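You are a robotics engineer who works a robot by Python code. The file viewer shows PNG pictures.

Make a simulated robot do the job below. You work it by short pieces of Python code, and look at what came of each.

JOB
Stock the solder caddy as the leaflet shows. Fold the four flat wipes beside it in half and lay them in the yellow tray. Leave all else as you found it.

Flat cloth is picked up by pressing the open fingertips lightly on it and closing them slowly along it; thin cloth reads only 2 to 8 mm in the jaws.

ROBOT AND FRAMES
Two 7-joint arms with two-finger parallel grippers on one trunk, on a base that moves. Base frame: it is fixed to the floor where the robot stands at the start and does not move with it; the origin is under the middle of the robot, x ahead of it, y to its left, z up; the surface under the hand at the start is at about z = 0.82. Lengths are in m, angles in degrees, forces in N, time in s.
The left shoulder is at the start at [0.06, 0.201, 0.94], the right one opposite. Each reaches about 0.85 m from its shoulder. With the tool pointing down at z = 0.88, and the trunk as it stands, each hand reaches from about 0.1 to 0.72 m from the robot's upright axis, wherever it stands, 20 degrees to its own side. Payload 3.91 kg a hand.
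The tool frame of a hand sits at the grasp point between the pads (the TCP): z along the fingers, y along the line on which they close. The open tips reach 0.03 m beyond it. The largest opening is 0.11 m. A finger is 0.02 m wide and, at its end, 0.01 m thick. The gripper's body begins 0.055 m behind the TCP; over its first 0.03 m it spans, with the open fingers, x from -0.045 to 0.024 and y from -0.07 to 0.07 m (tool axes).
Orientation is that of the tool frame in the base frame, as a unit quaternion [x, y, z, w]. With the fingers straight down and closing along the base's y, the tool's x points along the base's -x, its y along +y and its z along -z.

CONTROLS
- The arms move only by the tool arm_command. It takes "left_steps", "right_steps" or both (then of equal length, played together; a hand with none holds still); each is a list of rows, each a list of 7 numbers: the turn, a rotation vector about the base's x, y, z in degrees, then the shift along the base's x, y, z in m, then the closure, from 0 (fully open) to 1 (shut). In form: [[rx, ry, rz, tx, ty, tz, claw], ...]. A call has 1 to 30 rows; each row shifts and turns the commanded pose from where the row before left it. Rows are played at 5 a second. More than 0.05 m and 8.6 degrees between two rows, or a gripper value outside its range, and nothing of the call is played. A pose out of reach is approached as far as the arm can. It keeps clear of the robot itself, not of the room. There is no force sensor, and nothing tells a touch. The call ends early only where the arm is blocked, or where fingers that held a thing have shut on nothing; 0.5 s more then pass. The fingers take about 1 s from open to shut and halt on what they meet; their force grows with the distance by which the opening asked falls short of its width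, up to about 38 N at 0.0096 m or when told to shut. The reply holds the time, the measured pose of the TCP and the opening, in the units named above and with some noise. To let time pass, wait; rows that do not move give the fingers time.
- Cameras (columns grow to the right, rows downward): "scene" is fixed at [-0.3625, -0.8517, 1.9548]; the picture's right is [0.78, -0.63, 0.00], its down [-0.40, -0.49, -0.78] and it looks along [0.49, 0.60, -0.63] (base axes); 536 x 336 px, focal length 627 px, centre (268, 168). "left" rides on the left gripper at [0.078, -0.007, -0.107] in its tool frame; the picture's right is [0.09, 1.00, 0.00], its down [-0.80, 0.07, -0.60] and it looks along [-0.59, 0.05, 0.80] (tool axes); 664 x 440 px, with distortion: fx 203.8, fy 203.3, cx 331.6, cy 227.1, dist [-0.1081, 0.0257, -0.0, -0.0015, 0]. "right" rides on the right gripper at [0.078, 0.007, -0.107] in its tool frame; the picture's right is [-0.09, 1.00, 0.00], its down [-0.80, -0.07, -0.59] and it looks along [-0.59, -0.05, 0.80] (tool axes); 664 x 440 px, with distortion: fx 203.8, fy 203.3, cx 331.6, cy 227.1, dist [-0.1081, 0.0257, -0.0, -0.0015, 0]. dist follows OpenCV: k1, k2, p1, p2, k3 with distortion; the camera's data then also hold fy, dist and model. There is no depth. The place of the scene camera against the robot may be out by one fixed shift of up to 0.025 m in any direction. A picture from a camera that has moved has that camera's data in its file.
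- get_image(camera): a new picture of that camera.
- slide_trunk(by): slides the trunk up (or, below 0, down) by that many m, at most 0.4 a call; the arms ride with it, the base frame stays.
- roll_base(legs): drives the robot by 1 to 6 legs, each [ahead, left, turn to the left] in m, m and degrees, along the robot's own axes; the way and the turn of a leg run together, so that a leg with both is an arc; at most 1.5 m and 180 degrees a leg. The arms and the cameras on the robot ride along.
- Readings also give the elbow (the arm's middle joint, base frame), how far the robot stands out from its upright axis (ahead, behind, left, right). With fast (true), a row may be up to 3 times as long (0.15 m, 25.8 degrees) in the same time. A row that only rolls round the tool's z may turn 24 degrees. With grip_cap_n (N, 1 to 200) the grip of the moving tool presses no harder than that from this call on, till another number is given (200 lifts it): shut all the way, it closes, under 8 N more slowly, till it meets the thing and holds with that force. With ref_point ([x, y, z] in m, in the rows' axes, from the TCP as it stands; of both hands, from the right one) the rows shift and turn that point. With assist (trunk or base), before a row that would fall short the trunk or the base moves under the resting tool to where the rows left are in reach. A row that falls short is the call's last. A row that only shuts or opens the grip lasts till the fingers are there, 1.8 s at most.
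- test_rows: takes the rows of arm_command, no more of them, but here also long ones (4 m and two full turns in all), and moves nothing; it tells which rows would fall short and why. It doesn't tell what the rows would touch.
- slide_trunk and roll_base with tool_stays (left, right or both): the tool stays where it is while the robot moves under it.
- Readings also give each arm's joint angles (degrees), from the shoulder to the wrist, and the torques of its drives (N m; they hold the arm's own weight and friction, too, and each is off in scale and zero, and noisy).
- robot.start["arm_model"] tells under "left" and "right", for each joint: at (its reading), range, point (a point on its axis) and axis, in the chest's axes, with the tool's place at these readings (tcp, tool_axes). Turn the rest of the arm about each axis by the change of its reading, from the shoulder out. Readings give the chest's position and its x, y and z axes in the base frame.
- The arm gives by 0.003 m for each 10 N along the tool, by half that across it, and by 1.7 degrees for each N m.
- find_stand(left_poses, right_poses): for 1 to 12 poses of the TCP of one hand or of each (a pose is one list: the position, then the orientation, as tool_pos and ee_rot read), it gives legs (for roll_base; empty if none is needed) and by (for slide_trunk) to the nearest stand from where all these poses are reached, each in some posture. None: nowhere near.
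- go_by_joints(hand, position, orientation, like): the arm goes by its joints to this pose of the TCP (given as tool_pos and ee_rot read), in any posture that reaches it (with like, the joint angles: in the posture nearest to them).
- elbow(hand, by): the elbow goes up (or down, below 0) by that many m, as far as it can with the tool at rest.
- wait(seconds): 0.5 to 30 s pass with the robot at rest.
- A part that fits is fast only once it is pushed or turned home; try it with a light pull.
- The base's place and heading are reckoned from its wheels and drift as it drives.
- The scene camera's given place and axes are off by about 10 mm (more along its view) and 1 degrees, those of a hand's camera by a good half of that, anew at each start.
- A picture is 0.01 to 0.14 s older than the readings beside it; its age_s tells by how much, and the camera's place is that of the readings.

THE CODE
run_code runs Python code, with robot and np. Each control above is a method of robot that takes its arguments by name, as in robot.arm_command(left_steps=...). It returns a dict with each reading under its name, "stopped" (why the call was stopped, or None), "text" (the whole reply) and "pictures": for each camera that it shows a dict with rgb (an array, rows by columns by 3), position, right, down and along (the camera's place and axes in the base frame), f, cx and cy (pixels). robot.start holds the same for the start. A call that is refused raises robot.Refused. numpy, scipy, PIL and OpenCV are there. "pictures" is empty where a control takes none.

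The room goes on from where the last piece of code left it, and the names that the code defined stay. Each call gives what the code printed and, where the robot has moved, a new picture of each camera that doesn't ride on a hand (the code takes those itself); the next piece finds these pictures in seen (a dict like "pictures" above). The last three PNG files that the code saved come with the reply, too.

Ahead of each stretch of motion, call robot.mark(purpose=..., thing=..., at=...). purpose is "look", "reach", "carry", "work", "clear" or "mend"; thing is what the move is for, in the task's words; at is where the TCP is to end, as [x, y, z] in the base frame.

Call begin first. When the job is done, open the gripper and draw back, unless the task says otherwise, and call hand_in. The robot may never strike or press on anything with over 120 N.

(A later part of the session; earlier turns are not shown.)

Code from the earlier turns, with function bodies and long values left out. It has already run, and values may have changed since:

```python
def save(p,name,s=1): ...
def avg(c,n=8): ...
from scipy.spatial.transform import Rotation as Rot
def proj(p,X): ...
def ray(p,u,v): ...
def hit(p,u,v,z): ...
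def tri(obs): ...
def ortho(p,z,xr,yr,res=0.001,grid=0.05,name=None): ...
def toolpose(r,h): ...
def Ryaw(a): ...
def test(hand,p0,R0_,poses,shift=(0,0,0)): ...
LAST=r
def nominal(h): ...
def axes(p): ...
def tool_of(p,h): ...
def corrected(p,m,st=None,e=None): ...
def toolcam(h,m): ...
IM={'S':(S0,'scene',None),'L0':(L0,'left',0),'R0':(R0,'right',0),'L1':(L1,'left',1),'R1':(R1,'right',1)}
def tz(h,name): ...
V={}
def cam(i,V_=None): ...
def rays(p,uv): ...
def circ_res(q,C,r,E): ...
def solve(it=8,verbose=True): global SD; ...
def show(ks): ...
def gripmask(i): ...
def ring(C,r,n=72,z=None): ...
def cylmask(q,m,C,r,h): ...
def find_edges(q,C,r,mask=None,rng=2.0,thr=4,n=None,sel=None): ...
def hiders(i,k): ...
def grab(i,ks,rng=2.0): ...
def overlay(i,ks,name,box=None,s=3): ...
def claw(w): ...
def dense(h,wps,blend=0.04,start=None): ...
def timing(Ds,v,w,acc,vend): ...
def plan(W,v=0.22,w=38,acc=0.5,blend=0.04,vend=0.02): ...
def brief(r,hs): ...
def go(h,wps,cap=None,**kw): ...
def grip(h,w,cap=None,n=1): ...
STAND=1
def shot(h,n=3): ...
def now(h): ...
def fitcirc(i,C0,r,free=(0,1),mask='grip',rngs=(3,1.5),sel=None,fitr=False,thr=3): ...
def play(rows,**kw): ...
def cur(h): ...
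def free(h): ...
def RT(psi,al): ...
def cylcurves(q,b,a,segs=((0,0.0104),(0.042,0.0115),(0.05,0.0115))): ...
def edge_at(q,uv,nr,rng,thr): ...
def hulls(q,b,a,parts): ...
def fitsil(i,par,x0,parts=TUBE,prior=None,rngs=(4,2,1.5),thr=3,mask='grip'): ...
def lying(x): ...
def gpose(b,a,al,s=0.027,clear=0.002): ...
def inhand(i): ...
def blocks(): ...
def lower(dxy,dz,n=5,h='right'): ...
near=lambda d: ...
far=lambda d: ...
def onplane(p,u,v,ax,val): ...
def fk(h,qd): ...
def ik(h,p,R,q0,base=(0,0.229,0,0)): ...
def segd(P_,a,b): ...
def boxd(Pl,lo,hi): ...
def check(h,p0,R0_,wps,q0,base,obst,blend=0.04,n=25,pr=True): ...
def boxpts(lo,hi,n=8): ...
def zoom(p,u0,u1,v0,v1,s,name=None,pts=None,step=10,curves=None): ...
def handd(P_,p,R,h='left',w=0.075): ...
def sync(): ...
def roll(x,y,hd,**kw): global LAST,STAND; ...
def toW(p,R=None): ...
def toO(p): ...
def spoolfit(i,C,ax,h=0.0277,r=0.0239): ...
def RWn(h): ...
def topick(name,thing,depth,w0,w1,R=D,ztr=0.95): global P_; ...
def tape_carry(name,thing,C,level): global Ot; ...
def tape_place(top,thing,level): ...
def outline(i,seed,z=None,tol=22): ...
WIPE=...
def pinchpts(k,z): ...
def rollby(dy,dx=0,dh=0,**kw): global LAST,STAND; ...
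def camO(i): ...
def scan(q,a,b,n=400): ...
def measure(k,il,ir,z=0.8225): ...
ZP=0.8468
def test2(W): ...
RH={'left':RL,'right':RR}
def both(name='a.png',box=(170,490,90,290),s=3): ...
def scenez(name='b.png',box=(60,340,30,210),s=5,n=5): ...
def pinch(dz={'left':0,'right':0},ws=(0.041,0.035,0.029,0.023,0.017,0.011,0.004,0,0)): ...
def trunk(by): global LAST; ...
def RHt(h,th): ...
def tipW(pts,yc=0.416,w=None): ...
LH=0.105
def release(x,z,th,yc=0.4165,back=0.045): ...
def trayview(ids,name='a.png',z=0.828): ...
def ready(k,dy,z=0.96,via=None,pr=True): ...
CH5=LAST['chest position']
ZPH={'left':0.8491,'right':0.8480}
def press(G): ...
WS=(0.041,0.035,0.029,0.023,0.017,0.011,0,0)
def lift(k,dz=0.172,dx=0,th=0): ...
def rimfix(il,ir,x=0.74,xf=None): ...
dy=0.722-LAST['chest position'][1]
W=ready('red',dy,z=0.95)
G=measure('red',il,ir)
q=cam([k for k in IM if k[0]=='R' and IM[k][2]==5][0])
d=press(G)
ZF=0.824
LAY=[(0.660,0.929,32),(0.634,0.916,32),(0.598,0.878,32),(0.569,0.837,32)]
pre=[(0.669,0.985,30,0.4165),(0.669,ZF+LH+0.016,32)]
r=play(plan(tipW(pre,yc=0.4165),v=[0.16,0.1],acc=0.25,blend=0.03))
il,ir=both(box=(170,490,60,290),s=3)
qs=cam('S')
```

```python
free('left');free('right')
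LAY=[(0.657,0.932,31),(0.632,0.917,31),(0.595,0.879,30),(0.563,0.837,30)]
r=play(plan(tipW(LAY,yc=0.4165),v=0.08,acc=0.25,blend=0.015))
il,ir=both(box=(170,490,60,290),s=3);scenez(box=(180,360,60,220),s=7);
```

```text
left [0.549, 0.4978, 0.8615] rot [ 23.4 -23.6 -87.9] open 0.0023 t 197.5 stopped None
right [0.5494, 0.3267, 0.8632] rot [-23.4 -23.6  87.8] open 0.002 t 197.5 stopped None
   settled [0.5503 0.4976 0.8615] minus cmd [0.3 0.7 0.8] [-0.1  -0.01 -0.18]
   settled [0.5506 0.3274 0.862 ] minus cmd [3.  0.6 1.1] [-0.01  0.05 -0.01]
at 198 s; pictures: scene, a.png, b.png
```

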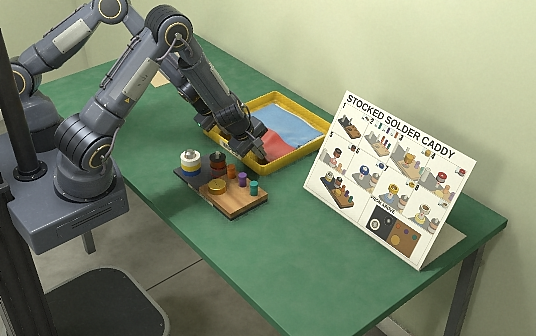

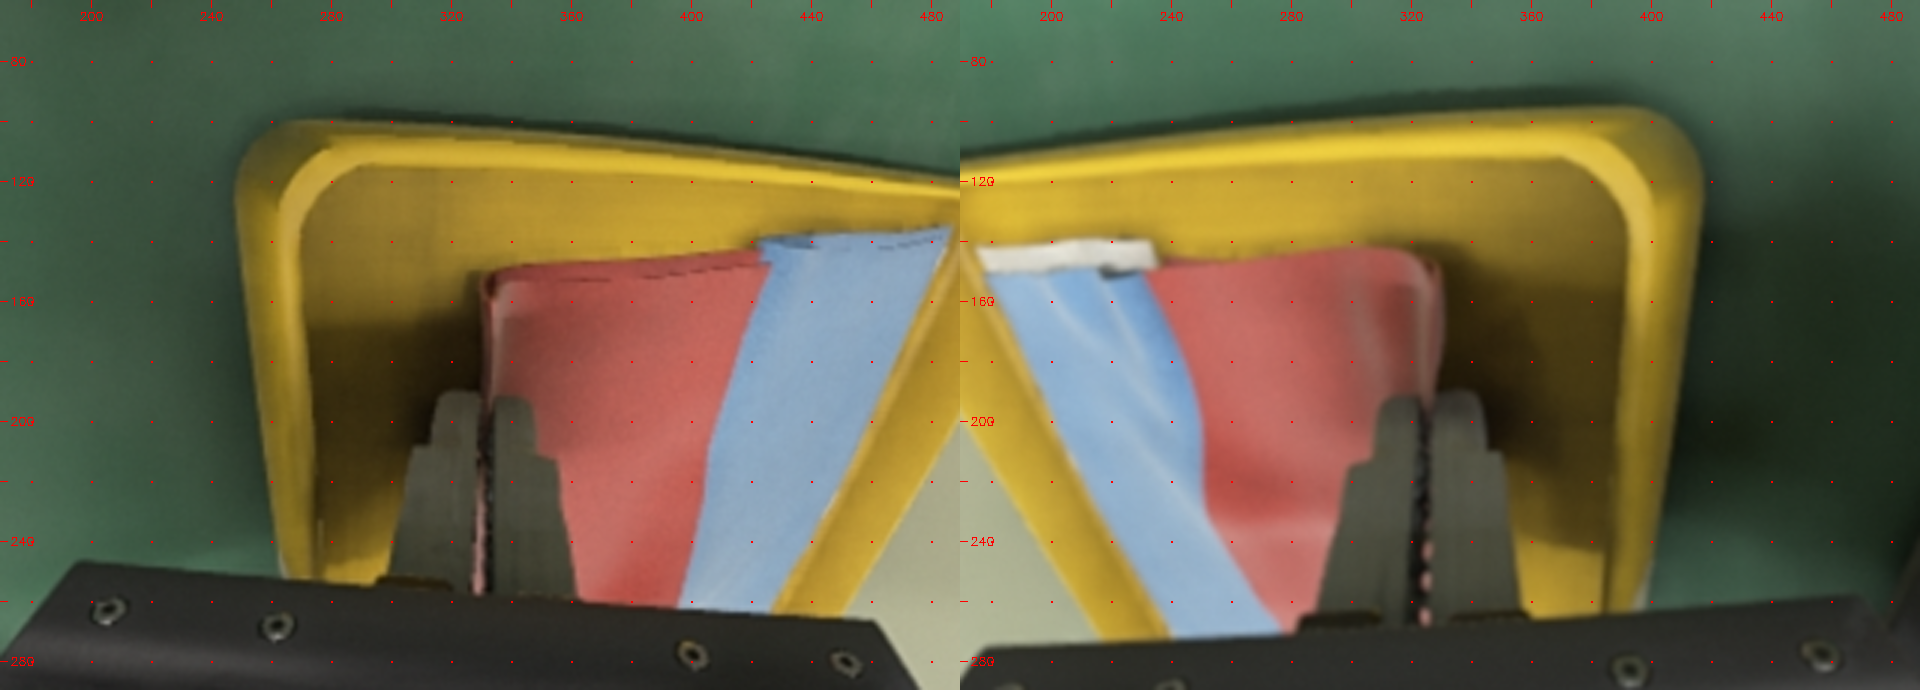

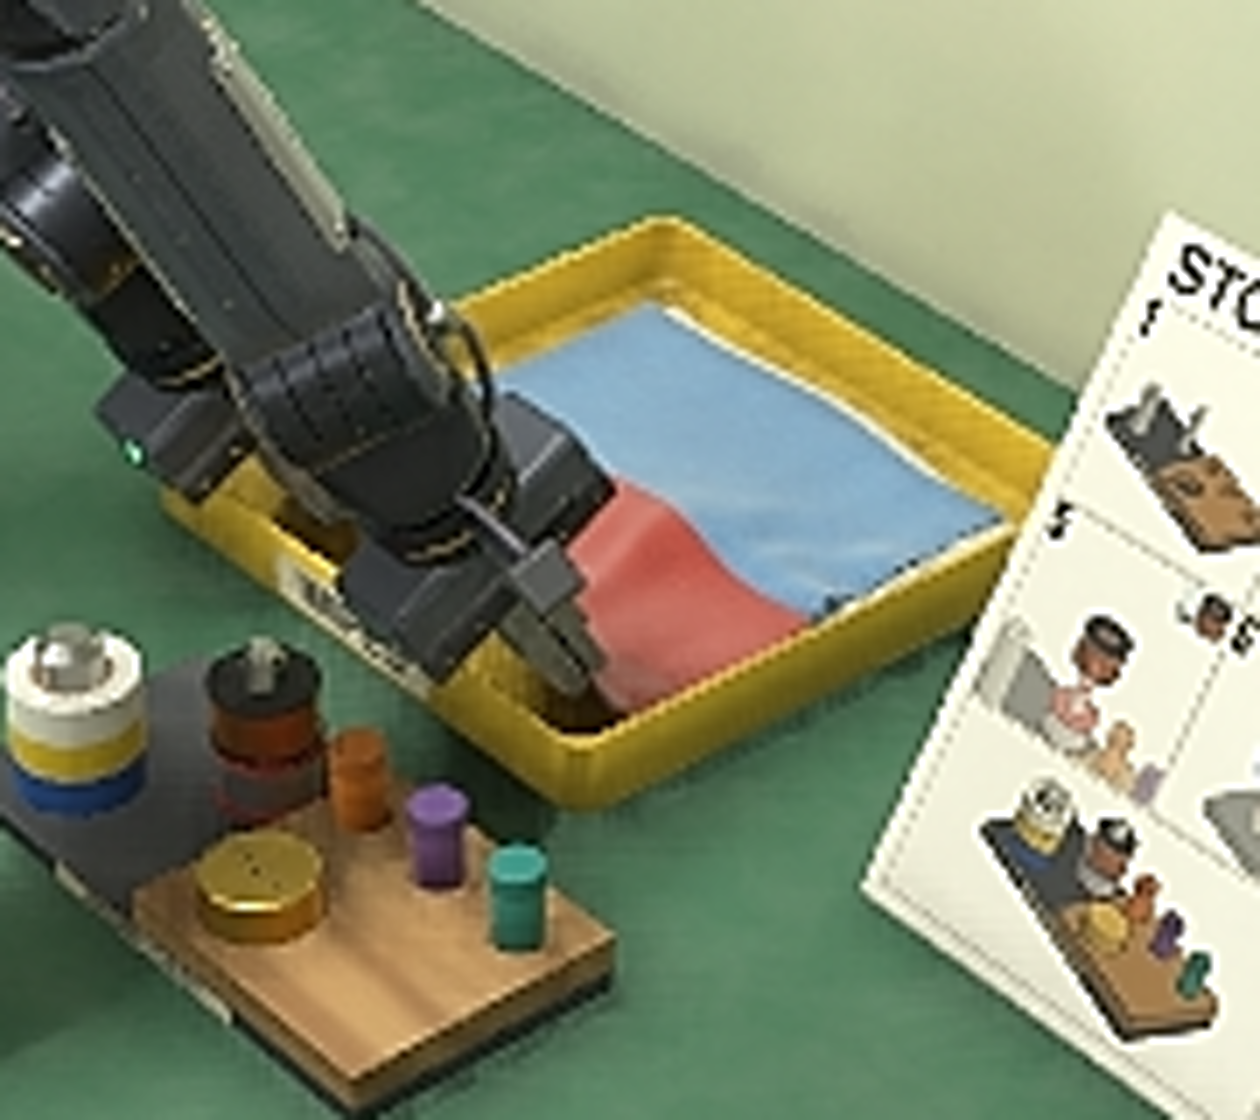

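```python
r=play(plan(tipW([(0.556,0.836,26)],yc=0.4165),v=0.04))
il,ir=both('c.png',box=(170,490,60,290),s=3)
robot.mark(purpose="clear",thing="red wipe",at=[0.54,0.34,0.95])
p1=release(0.556,0.837,26,yc=0.4165,back=0.04)
p1=[(p1[0][0],p1[0][1],26,0.4165,0.014)]
r=play(plan(tipW(p1+[(0.565,0.93,16,0.45,0.03)],yc=0.4165),v=[0.07,0.16],blend=0.012,vend=0.05))
il,ir=both(box=(170,490,60,290),s=3)
qs=cam('S');qs['rgb']=scenez(box=(180,360,60,220),s=7)['rgb']
```

```text
left [0.5436, 0.4975, 0.8615] rot [ 20.3 -20.5 -88.3] open 0.0023 t 198.3 stopped None
right [0.5436, 0.3261, 0.8626] rot [-20.4 -20.8  88.4] open 0.002 t 198.3 stopped None
   settled [0.5449 0.4972 0.8616] minus cmd [0.1 0.4 1. ] [-0.21 -0.03  0.08]
   settled [0.5448 0.3266 0.8614] minus cmd [ 2.5 -0.2  0.6] [ 0.07 -0.16  0.08]
left [0.5438, 0.4975, 0.8623] rot [ 20.3 -20.5 -88.3] open 0.0142 t 199.8 stopped None
right [0.5442, 0.327, 0.864] rot [-20.2 -20.6  88.3] open 0.0142 t 199.8 stopped None
   settled [0.5449 0.4971 0.8622] minus cmd [0.2 0.3 0.6] [-0.15  0.04  0.06]
   settled [0.5453 0.3275 0.8627] minus cmd [2.9 0.7 0.9] [ 0.14 -0.1   0.06]
left [0.5565, 0.5312, 0.9575] rot [ 12.9 -12.5 -89.5] open 0.0304 t 201.7 stopped None
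right [0.5581, 0.3608, 0.9588] rot [-12.3 -12.5  89.5] open 0.0297 t 201.7 stopped None
   settled [0.5578 0.531  0.9575] minus cmd [-0.5  0.7  1.1] [ 0.26 -0.15 -0.02]
   settled [0.5593 0.3613 0.9576] minus cmd [3.4 1.1 1.1] [0.06 0.18 0.01]
at 202 s; pictures: scene, c.png, a.png, b.png
```

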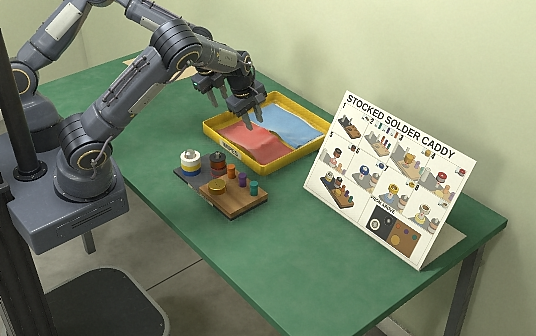

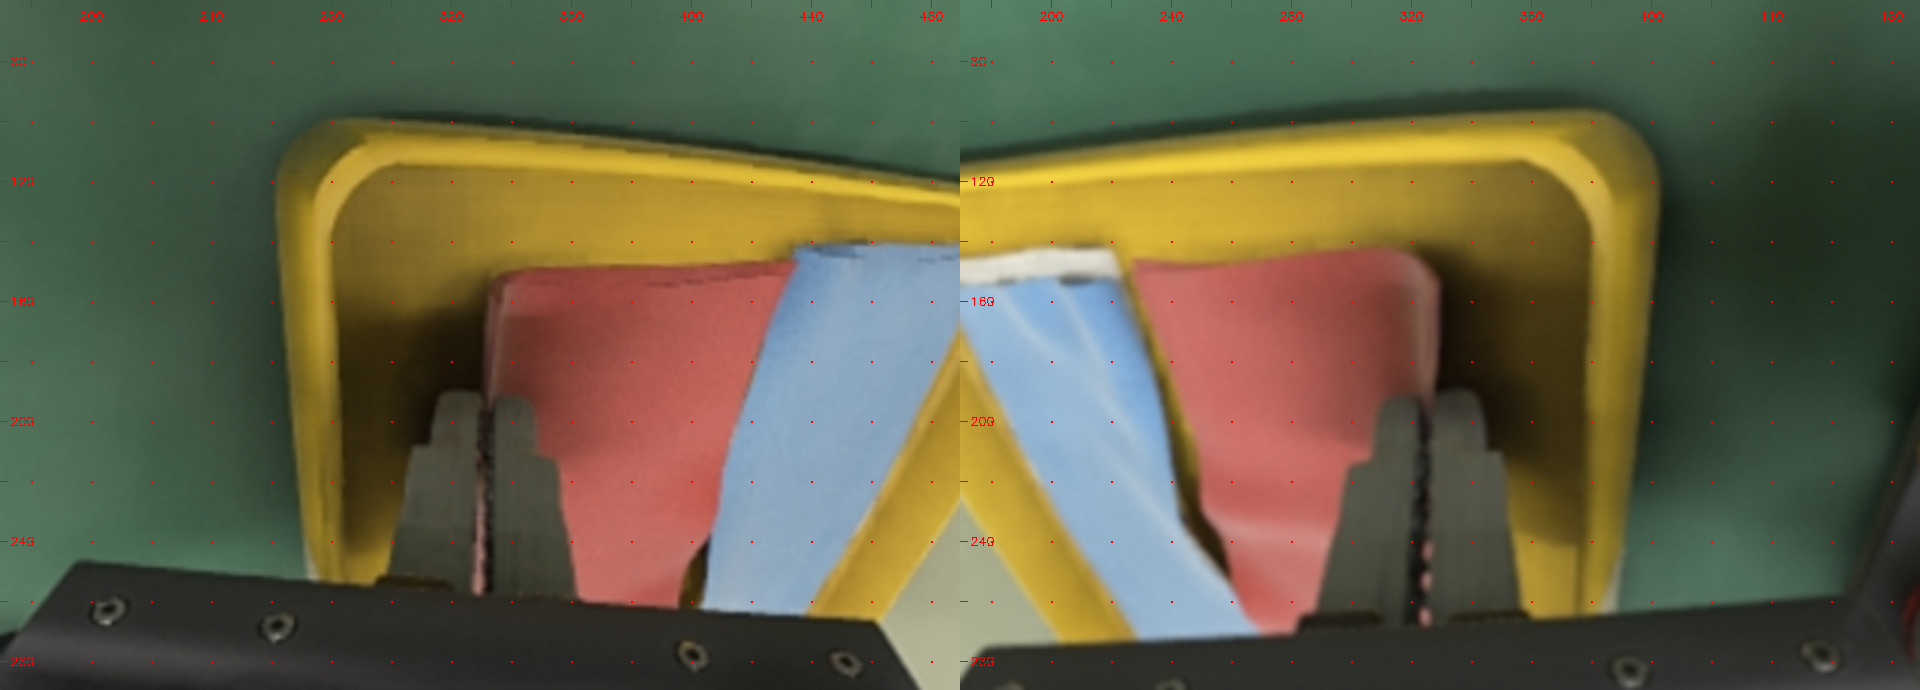

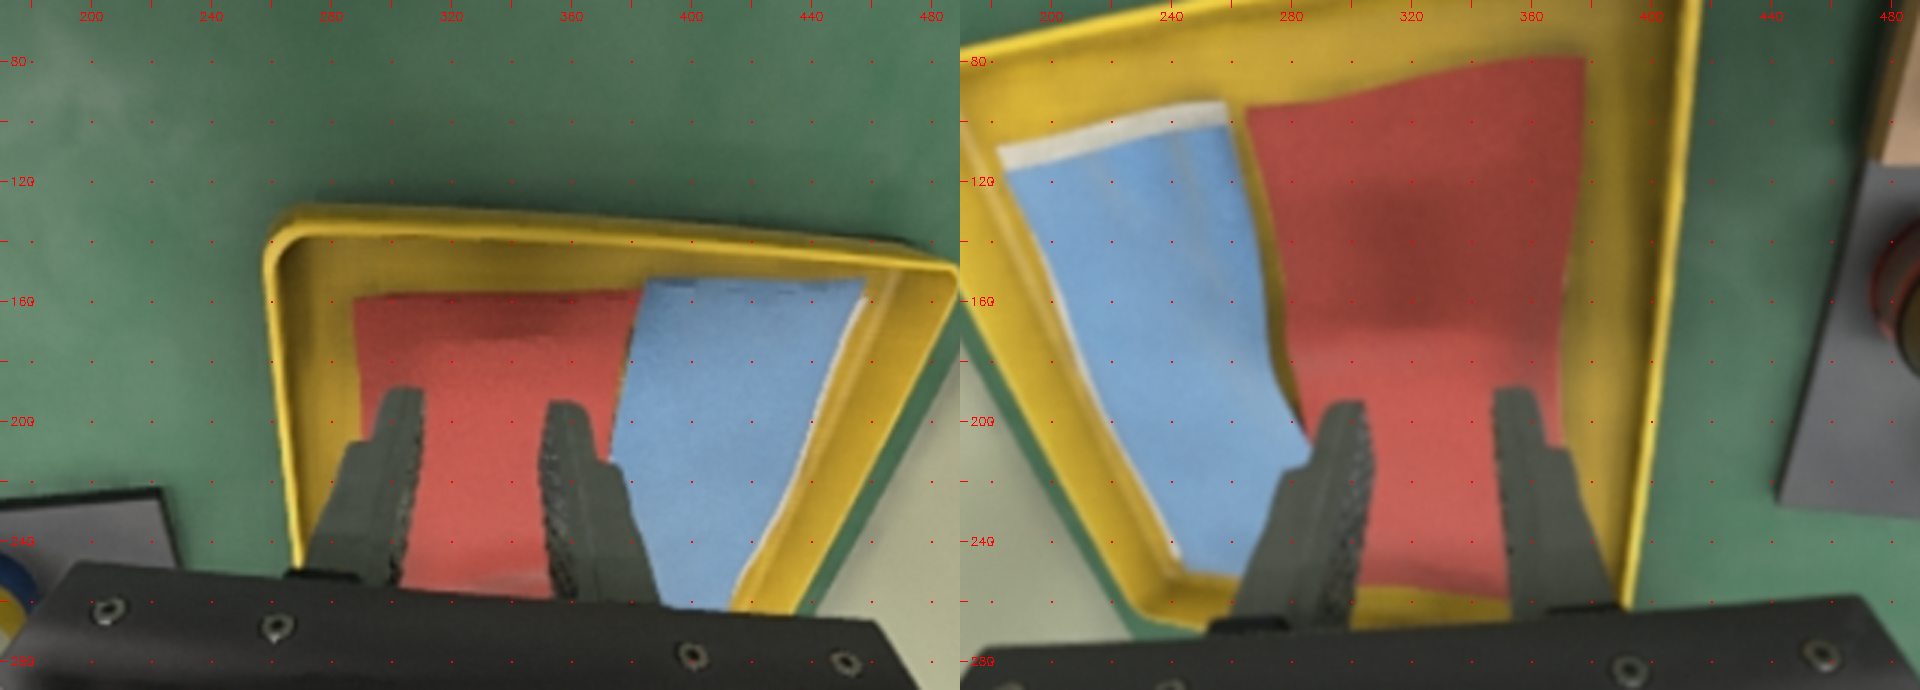

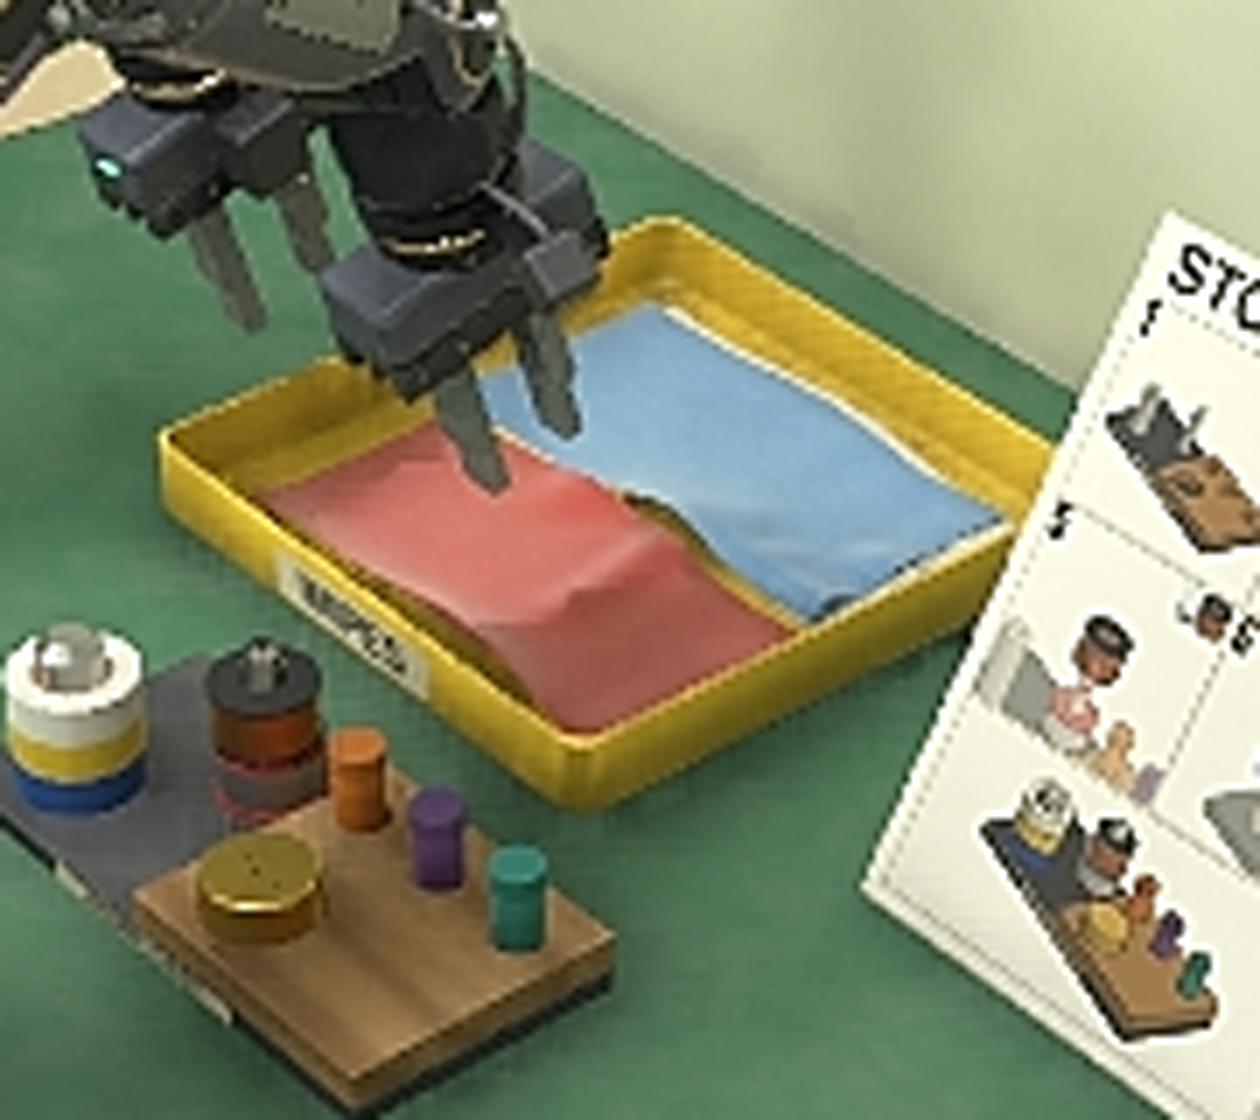

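```python
import inspect
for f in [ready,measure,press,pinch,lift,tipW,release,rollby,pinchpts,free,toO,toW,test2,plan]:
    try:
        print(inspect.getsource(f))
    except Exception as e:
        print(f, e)
print(WIPE, STAND, V, WS)
print(now('left'),now('right'))
```

```text
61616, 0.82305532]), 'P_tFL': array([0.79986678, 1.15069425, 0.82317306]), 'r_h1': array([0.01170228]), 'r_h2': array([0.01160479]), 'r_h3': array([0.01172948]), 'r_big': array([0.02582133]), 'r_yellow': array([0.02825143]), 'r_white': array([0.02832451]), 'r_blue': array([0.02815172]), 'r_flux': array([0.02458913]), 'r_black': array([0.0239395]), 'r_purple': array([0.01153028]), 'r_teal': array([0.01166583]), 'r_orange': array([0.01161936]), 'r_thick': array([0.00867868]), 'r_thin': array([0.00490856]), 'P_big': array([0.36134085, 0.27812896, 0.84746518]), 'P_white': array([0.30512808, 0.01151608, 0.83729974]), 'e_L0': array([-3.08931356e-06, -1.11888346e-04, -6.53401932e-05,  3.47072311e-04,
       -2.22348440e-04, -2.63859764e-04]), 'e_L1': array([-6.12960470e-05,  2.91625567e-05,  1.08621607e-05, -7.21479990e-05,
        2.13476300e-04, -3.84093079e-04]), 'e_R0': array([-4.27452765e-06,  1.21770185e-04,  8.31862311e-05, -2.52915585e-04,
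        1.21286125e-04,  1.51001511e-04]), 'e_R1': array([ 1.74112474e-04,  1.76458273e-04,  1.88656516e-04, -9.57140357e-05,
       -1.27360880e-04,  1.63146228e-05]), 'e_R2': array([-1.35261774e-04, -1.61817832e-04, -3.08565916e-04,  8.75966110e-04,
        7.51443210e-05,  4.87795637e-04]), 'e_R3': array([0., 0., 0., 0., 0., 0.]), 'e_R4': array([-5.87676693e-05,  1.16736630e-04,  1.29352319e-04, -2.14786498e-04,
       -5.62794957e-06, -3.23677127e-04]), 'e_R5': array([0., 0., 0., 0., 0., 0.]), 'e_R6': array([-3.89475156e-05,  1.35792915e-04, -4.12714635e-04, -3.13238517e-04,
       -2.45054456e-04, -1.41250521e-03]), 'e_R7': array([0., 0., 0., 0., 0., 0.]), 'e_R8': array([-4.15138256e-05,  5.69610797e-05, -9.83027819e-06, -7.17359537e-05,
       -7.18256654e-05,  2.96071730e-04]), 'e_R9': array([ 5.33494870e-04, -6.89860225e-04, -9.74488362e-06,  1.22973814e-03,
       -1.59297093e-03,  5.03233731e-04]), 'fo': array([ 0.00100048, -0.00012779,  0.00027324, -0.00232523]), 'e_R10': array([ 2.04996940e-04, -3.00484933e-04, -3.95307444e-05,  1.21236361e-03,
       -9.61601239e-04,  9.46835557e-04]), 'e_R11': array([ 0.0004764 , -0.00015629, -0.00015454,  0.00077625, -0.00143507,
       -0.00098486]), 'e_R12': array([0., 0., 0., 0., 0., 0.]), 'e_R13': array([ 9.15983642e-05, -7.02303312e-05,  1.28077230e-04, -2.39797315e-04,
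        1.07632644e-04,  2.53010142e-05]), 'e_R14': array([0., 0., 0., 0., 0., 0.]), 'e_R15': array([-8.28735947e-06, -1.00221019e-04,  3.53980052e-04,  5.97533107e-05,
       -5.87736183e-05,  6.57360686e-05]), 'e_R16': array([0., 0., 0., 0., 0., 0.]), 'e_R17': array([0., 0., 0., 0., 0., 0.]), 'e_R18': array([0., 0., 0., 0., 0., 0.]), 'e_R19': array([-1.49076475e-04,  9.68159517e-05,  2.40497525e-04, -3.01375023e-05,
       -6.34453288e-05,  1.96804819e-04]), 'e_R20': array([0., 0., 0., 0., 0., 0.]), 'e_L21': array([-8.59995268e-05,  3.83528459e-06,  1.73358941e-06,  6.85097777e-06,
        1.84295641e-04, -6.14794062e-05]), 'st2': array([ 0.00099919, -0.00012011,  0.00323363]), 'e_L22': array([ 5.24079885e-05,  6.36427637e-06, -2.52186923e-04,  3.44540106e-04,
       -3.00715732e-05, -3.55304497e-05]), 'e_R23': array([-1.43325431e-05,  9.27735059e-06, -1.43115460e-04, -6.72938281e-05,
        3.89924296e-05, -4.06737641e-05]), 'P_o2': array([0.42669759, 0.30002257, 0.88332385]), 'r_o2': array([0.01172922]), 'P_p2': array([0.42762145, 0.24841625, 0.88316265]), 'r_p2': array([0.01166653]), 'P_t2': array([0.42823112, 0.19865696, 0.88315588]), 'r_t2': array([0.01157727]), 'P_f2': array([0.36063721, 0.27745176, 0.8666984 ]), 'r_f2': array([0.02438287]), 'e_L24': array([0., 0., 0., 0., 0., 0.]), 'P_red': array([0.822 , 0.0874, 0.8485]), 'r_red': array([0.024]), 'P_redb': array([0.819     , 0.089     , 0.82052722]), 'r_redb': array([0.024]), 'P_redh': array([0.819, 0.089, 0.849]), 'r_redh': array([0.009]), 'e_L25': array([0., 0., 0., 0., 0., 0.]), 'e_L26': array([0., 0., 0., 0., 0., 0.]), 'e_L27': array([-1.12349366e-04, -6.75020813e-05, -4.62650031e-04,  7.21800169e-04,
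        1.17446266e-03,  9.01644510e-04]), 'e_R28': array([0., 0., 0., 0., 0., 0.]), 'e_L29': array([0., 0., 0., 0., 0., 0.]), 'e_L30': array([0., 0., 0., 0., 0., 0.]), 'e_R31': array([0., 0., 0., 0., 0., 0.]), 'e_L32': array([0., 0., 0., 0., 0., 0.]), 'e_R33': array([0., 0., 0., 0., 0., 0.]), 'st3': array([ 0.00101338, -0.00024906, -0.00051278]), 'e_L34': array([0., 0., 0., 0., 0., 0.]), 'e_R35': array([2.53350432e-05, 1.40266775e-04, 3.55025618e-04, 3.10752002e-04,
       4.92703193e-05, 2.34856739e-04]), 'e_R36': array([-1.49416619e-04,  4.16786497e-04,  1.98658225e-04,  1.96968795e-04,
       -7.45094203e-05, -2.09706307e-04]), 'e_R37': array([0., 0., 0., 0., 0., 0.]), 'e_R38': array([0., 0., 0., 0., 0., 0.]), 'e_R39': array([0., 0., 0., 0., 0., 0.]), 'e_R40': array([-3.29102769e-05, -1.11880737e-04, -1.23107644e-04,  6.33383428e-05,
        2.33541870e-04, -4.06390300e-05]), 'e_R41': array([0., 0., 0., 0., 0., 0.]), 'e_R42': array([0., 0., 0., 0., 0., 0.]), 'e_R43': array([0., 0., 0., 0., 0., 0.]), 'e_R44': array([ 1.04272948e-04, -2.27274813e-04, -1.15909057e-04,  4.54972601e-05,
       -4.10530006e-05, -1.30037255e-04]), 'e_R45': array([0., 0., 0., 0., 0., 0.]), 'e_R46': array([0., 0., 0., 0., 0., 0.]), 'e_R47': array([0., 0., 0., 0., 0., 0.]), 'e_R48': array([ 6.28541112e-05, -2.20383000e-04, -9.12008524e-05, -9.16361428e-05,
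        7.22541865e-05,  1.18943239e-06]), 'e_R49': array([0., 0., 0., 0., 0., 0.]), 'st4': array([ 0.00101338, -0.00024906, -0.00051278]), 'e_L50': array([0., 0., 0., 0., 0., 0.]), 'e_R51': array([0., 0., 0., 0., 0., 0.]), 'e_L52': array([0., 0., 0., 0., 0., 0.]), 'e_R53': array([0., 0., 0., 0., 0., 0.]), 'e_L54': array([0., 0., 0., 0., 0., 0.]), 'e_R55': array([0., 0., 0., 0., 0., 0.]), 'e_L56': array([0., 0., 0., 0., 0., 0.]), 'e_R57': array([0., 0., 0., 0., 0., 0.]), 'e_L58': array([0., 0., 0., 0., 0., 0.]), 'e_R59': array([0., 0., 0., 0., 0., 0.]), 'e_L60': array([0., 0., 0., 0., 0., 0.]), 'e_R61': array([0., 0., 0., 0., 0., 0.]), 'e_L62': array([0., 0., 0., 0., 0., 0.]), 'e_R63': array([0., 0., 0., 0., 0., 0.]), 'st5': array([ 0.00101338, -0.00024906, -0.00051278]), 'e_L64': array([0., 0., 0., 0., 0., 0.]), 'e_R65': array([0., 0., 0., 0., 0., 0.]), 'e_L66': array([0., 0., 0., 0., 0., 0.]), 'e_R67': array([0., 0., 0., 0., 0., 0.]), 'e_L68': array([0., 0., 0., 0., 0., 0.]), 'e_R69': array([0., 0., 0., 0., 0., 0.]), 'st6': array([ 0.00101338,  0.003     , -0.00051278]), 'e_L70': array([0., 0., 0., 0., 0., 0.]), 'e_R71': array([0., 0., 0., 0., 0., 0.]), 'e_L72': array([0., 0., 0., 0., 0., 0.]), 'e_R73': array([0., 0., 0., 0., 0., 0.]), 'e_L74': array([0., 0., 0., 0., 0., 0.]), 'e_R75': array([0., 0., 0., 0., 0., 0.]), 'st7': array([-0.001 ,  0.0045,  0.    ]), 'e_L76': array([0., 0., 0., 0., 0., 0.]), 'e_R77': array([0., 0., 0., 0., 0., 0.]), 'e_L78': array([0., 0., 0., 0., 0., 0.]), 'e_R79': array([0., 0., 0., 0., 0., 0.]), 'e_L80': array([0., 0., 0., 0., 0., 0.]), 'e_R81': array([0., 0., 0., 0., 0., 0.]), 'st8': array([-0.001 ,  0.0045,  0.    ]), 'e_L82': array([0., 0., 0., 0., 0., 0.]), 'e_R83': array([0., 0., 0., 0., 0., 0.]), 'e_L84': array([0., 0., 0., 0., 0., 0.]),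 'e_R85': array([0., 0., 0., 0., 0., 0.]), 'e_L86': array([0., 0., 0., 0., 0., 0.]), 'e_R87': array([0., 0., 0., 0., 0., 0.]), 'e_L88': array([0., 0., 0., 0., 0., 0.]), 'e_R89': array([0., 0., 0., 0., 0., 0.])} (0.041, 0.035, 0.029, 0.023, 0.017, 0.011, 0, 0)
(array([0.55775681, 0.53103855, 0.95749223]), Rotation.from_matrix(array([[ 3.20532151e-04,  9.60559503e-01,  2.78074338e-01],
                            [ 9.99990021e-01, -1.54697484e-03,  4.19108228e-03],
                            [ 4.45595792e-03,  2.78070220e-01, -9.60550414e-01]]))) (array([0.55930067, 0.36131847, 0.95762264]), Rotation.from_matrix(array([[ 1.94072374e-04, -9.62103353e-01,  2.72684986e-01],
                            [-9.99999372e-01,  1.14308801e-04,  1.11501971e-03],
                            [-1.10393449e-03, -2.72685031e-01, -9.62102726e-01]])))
at 202 s; pictures: none, as the robot has not moved
```

```python
print(LAST['text'][-1500:])
ch=np.array(LAST['chest position']);hd=np.arctan2(LAST['chest axes'][0][1],LAST['chest axes'][0][0])
print(ch,np.degrees(hd),LAST['robot x, y, heading'])
B0=np.array([ch[0],ch[1],0]);Z0=Rot.from_rotvec([0,0,hd])
B1=toO([-0.002,0.955,0]);h1=np.radians(4.0);Z1=Rot.from_rotvec([0,0,h1])
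Gt=pinchpts('tan',0.95)
Wt={h:[(Z0.apply(Z1.inv().apply(Gt[h]-B1))+B0,Z0*Z1.inv()*RH[h],0.046)] for h in Gt}
print(Wt['left'][0][0],Wt['right'][0][0])
def legfor(B0,hd,B1,h1):
    D=Rot.from_rotvec([0,0,-hd]).apply(B1-B0)[:2];th=h1-hd
    A=np.array([[np.sin(th)/th,-(1-np.cos(th))/th],[(1-np.cos(th))/th,np.sin(th)/th]])
    return np.linalg.solve(A,D),np.degrees(th)
LEG=legfor(B0,hd,B1,h1);print(LEG)
free('left');free('right')
print(test2(Wt))
W2={h:[Wt[h][0],(Wt[h][0][0]-[0,0,0.95-ZPH[h]+0.003],Wt[h][0][1]),(Wt[h][0][0]+[0,0,0.0],Wt[h][0][1]),(Wt[h][0][0]+[-0.02,0,0.07],Rot.from_euler('y',-12,degrees=True)*Wt[h][0][1])] for h in Wt}
print(test2(W2),ZPH)
```

```text
time: 201.7
left_tool_pos: [0.5565, 0.5312, 0.9575]
left_ee_rot: [0.701, 0.699, 0.101, 0.098]
left_opening: 0.0304
left_joint angles: [-20.7, 58.2, 17.2, 75.6, -51.4, 54.9, -30.1]
left_joint torques: [-5.66, -16.15, 2.44, -5.68, -0.35, -0.2, 0.07]
left_elbow: [0.323, 0.752, 1.293]
right_tool_pos: [0.5581, 0.3608, 0.9588]
right_ee_rot: [0.701, -0.7, 0.096, -0.098]
right_opening: 0.0297
right_joint angles: [11.2, 38.0, 16.5, 92.6, -46.0, 42.9, -59.8]
right_joint torques: [-5.0, -18.62, 1.7, -4.47, -0.24, -0.19, 0.05]
right_elbow: [0.26, 0.254, 1.327]
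left joints allow a turn about the tool's z of: [150.0, -260.0]
right joints allow a turn about the tool's z of: [310.0, -120.0]
trunk travel left (down, up): [-0.534, 0.056]
robot x, y, heading: [-0.0014, 0.5883, 0.2]
stands out: [0.6, 0.29, 0.29, 0.4]
chest position: [-0.0021, 0.583, 1.0903]
chest axes: [[1.0, 0.002, -0.0025], [-0.002, 1.0, 0.0007], [0.0025, -0.0007, 1.0]]
[-0.0021  0.583   1.0903] 0.11459140623778596 [-0.0014, 0.5883, 0.2]
[0.68660711 0.69657153 0.95      ] [0.67124269 0.52726726 0.95      ]
(array([0.01429486, 0.367294  ]), np.float64(3.885408593762214))
every row is in reach
every row is in reach {'left': 0.8491, 'right': 0.848}
at 202 s; pictures: scene
```

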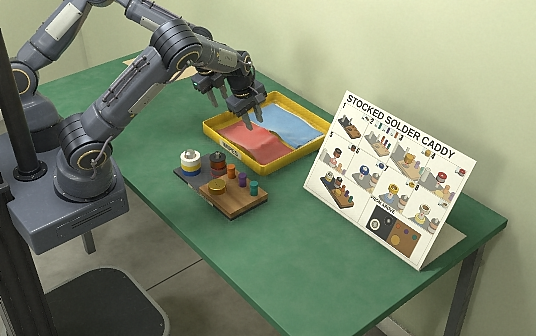

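```python
robot.mark(purpose="reach",thing="tan wipe",at=[float(a) for a in pinchpts('tan',ZPH['right'])['right']])
play(plan(Wt,v=0.2))
r=rollby(LEG[0][1],dx=LEG[0][0],dh=LEG[1])
il=shot('left');ir=shot('right');G=measure('tan',il,ir)
print(now('left'),now('right'))
save(IM[il][0],'tl.png',2);save(IM[ir][0],'tr.png',2)
print(test2({h:[(np.r_[G[h],0.865],RH[h]),(np.r_[G[h],ZPH[h]-0.003],RH[h]),(np.r_[G[h],0.95],RH[h]),(np.r_[G[h],1.017]+[-0.02,0,0],RHt(h,12))] for h in G}))
```

```text
left [0.6864, 0.6964, 0.9499] rot [  0.1  -0.1 -95.3] open 0.0455 t 204.3 stopped None
right [0.6697, 0.5261, 0.9512] rot [ 0.1 -0.1 84.9] open 0.0459 t 204.3 stopped None
   settled [0.6875 0.696  0.9499] minus cmd [0.3 0.2 1.1] [-0.03 -0.22 -0.02]
   settled [0.6707 0.5266 0.9501] minus cmd [2.9 0.4 1.1] [-0.03  0.01 -0.01]
chest [0.0004, 0.9516, 1.0904] heading 3.61 [-0.0032, 0.9516, 3.3] None
left [0.6799, 1.1058, 0.9498] rot [  0.1  -0.1 -91.8] open 0.0455 t 207.0 stopped None
right [0.6737, 0.9347, 0.9514] rot [ 0.1 -0.1 88.3] open 0.0459 t 207.0 stopped None
left [[0.5577, 0.8035], [0.5573, 0.8029], [0.5561, 0.8029]] [1.1546 1.153  1.1464 1.1469]
right [[0.5486, 0.7971], [0.551, 0.7974], [0.5534, 0.7988]] [0.9072 0.9026 0.8971 0.8993]
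{'left': array([0.68006558, 1.11090789]), 'right': array([0.67438638, 0.94090789])} expected {'left': array([0.67842842, 1.11047812, 0.8225    ]), 'right': array([0.67457158, 0.94052188, 0.8225    ])}
(array([0.68094532, 1.10547198, 0.94965828]), Rotation.from_matrix(array([[ 3.00226922e-02,  9.99542564e-01,  3.64712766e-03],
                            [ 9.99549132e-01, -3.00209783e-02, -5.23780538e-04],
                            [-4.14050602e-04,  3.66120858e-03, -9.99993212e-01]]))) (array([0.67475154, 0.93518273, 0.95024668]), Rotation.from_matrix(array([[-3.01252826e-02, -9.99546130e-01,  4.57493343e-05],
                            [-9.99545893e-01,  3.01252438e-02, -6.91466002e-04],
                            [ 6.89773956e-04, -6.65591679e-05, -9.99999760e-01]])))
every row is in reach
at 207 s; pictures: scene, tl.png, tr.png
```

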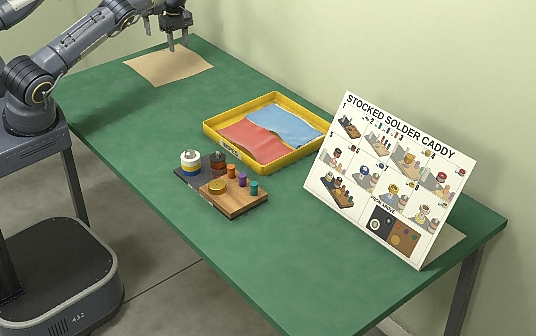

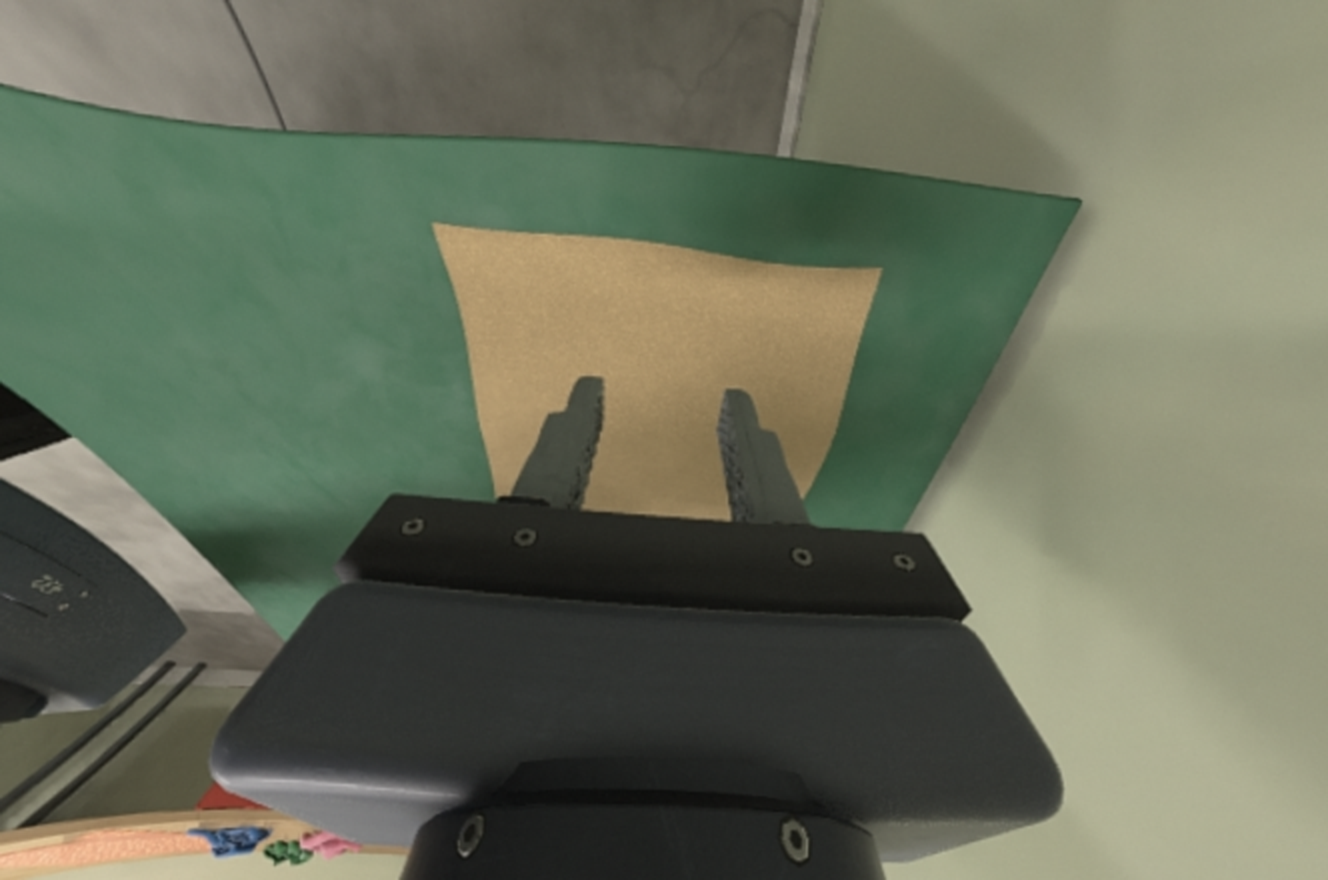

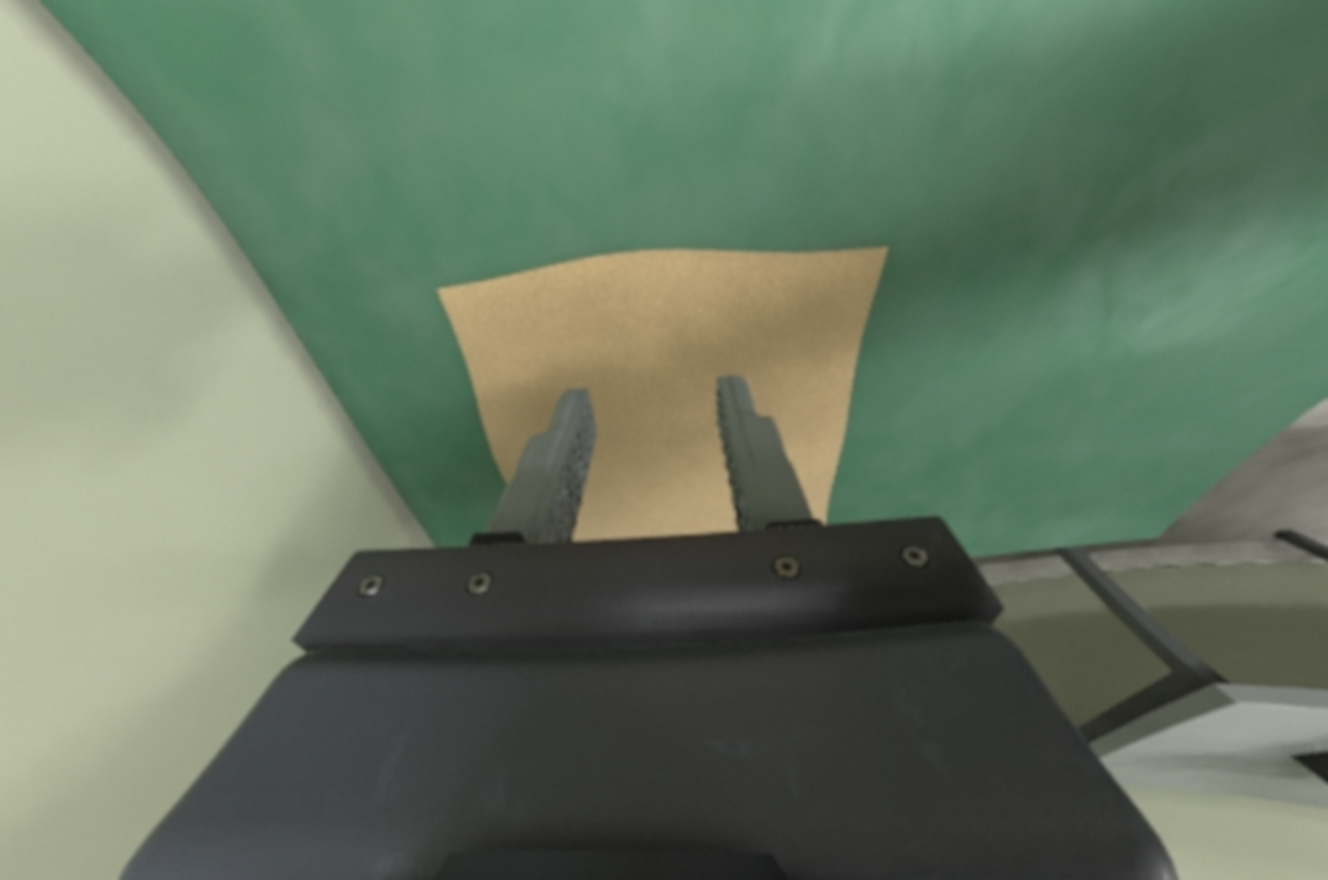

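```python
d=press(G)
r=pinch({h:float(np.clip(d[h]-0.002,-0.002,0.003)) if abs(d[h]-0.002)>0.0007 else 0 for h in d},ws=WS)
il=shot('left');ir=shot('right')
save(IM[il][0],'tl.png',1);save(IM[ir][0],'tr.png',1)
```

```text
left [0.6786, 1.1114, 0.8514] rot [  0.1  -0.1 -91.1] open 0.0455 t 208.8 stopped None
right [0.6731, 0.94, 0.8513] rot [ 0.1  0.1 88.9] open 0.0459 t 208.8 stopped None
   settled [0.6797 1.1111 0.8514] minus cmd [-0.9  0.9  3.5] [-0.02 -0.13  0.13]
   settled [0.6741 0.9405 0.8502] minus cmd [3.1 0.7 3.2] [-0.07  0.07  0.06]
left z above aim 0.0023 [-6.81, -19.94, 0.9, -5.78, -0.05, 0.05, 0.01] [-6.35, -18.82, 0.64, -5.17, -0.16, -0.24, -0.02]
right z above aim 0.0022 [-6.8, -26.18, 0.71, -4.97, -0.04, 0.1, 0.05] [-6.41, -23.18, 0.49, -4.01, 0.01, -0.07, 0.02]
left [0.6789, 1.1113, 0.8513] rot [  0.3  -0.1 -91.5] open 0.0023 t 212.9 stopped None
right [0.6731, 0.9404, 0.8513] rot [ 0.   0.  88.7] open 0.0023 t 212.9 stopped None
   settled [0.68   1.1111 0.8514] minus cmd [-0.7  0.9  3.5] [ 0.07 -0.27 -0.2 ]
   settled [0.6742 0.941  0.8499] minus cmd [3.3 1.2 3. ] [-0.05 -0.01 -0.1 ]
at 213 s; pictures: scene, tl.png, tr.png
```

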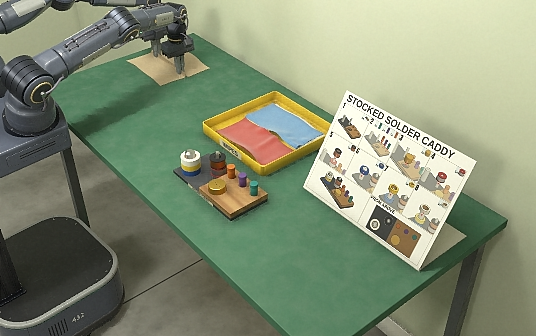

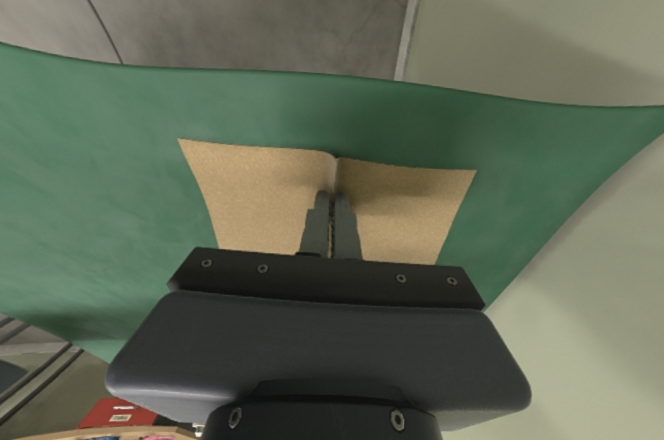

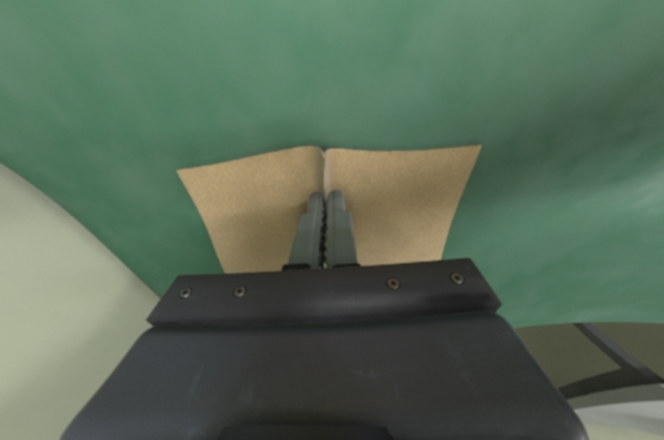

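```python
r=lift('tan',dz=0.172,dx=-0.02,th=12)
il=shot('left');ir=shot('right')
save(IM[il][0],'tl.png',1);save(IM[ir][0],'tr.png',1)
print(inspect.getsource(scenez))
scenez('sz.png',(100,0,260,110),5)
```

```text
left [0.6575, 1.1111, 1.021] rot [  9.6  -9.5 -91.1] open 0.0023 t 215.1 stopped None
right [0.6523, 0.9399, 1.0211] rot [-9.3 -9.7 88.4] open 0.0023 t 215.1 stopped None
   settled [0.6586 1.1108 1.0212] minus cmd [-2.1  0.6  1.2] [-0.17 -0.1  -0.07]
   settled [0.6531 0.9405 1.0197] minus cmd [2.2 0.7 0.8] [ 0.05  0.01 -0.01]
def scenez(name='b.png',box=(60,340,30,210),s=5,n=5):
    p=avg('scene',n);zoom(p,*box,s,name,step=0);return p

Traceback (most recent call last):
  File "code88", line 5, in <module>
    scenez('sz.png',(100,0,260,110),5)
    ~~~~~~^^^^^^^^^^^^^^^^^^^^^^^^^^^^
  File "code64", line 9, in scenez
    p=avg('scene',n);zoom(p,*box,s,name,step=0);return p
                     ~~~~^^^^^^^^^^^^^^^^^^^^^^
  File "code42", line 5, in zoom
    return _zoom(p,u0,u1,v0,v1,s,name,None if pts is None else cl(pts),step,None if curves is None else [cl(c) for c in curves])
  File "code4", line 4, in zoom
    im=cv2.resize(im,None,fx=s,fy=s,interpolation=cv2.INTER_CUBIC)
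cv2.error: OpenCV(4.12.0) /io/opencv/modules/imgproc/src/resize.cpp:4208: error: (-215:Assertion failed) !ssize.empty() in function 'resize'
at 217 s; pictures: scene, tl.png, tr.png
```

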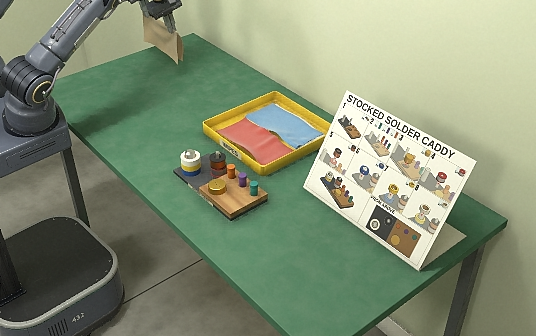

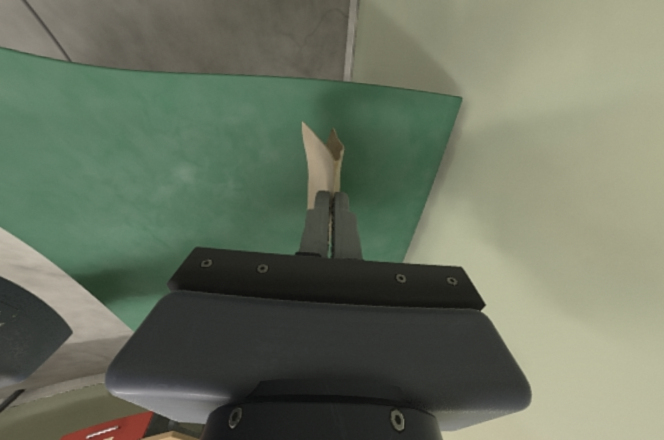

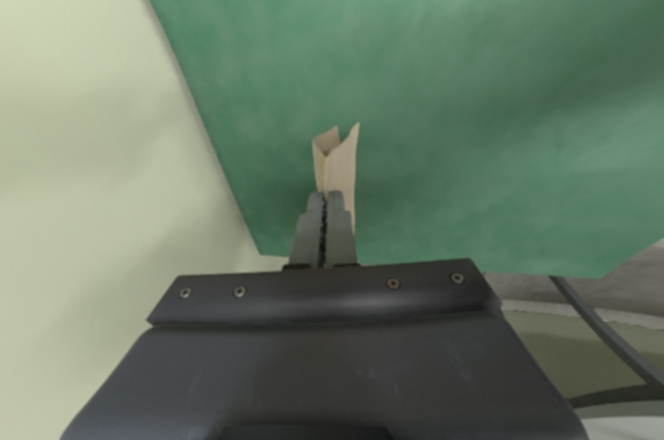

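```python
chs=[]
ch=np.array(LAST['chest position']);hd=np.arctan2(LAST['chest axes'][0][1],LAST['chest axes'][0][0]);print(ch,np.degrees(hd))
LEG=legfor(np.array([ch[0],ch[1],0]),hd,np.array([-0.002,0.584,0]),0.0);print(LEG)
robot.mark(purpose="carry",thing="tan wipe (folded) to the yellow tray",at=[float(a) for a in tipW([(0.556,0.844,26)],yc=0.4165)['right'][0][0]])
r=rollby(LEG[0][1],dx=LEG[0][0],dh=LEG[1])
free('left');free('right')
W=tipW([(0.662,0.99,30,0.4165),(0.662,0.955,32)],yc=0.4165)
print(test2(W))
play(plan(W,v=[0.16,0.1],acc=0.25,blend=0.03))
il,ir=both('b.png')
qs=scenez('sz.png',(170,350,50,190),5)
```

```text
[2.0000e-04 9.5140e-01 1.0904e+00] 3.594919841821524
(array([-0.0137252 , -0.36721045]), np.float64(-3.594919841821524))
chest [-0.0014, 0.5838, 1.0904] heading 0.47 [-0.0076, 0.5827, 0.5] None
left [0.6642, 0.7073, 1.021] rot [  9.3  -9.9 -94.1] open 0.0023 t 219.3 stopped None
right [0.6495, 0.5369, 1.0211] rot [-9.3 -9.3 85.3] open 0.0023 t 219.3 stopped None
every row is in reach
left [0.6476, 0.4973, 0.9789] rot [ 25.  -25.  -87.6] open 0.0023 t 223.1 stopped None
right [0.6474, 0.3266, 0.9802] rot [-25.  -25.   87.6] open 0.002 t 223.1 stopped None
   settled [0.6489 0.4973 0.979 ] minus cmd [0.1 1.  1.5] [-0.06  0.21 -0.04]
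   settled [0.6486 0.3273 0.9791] minus cmd [3.8 1.3 1.5] [-0.07  0.16  0.07]
at 223 s; pictures: scene, b.png, sz.png
```

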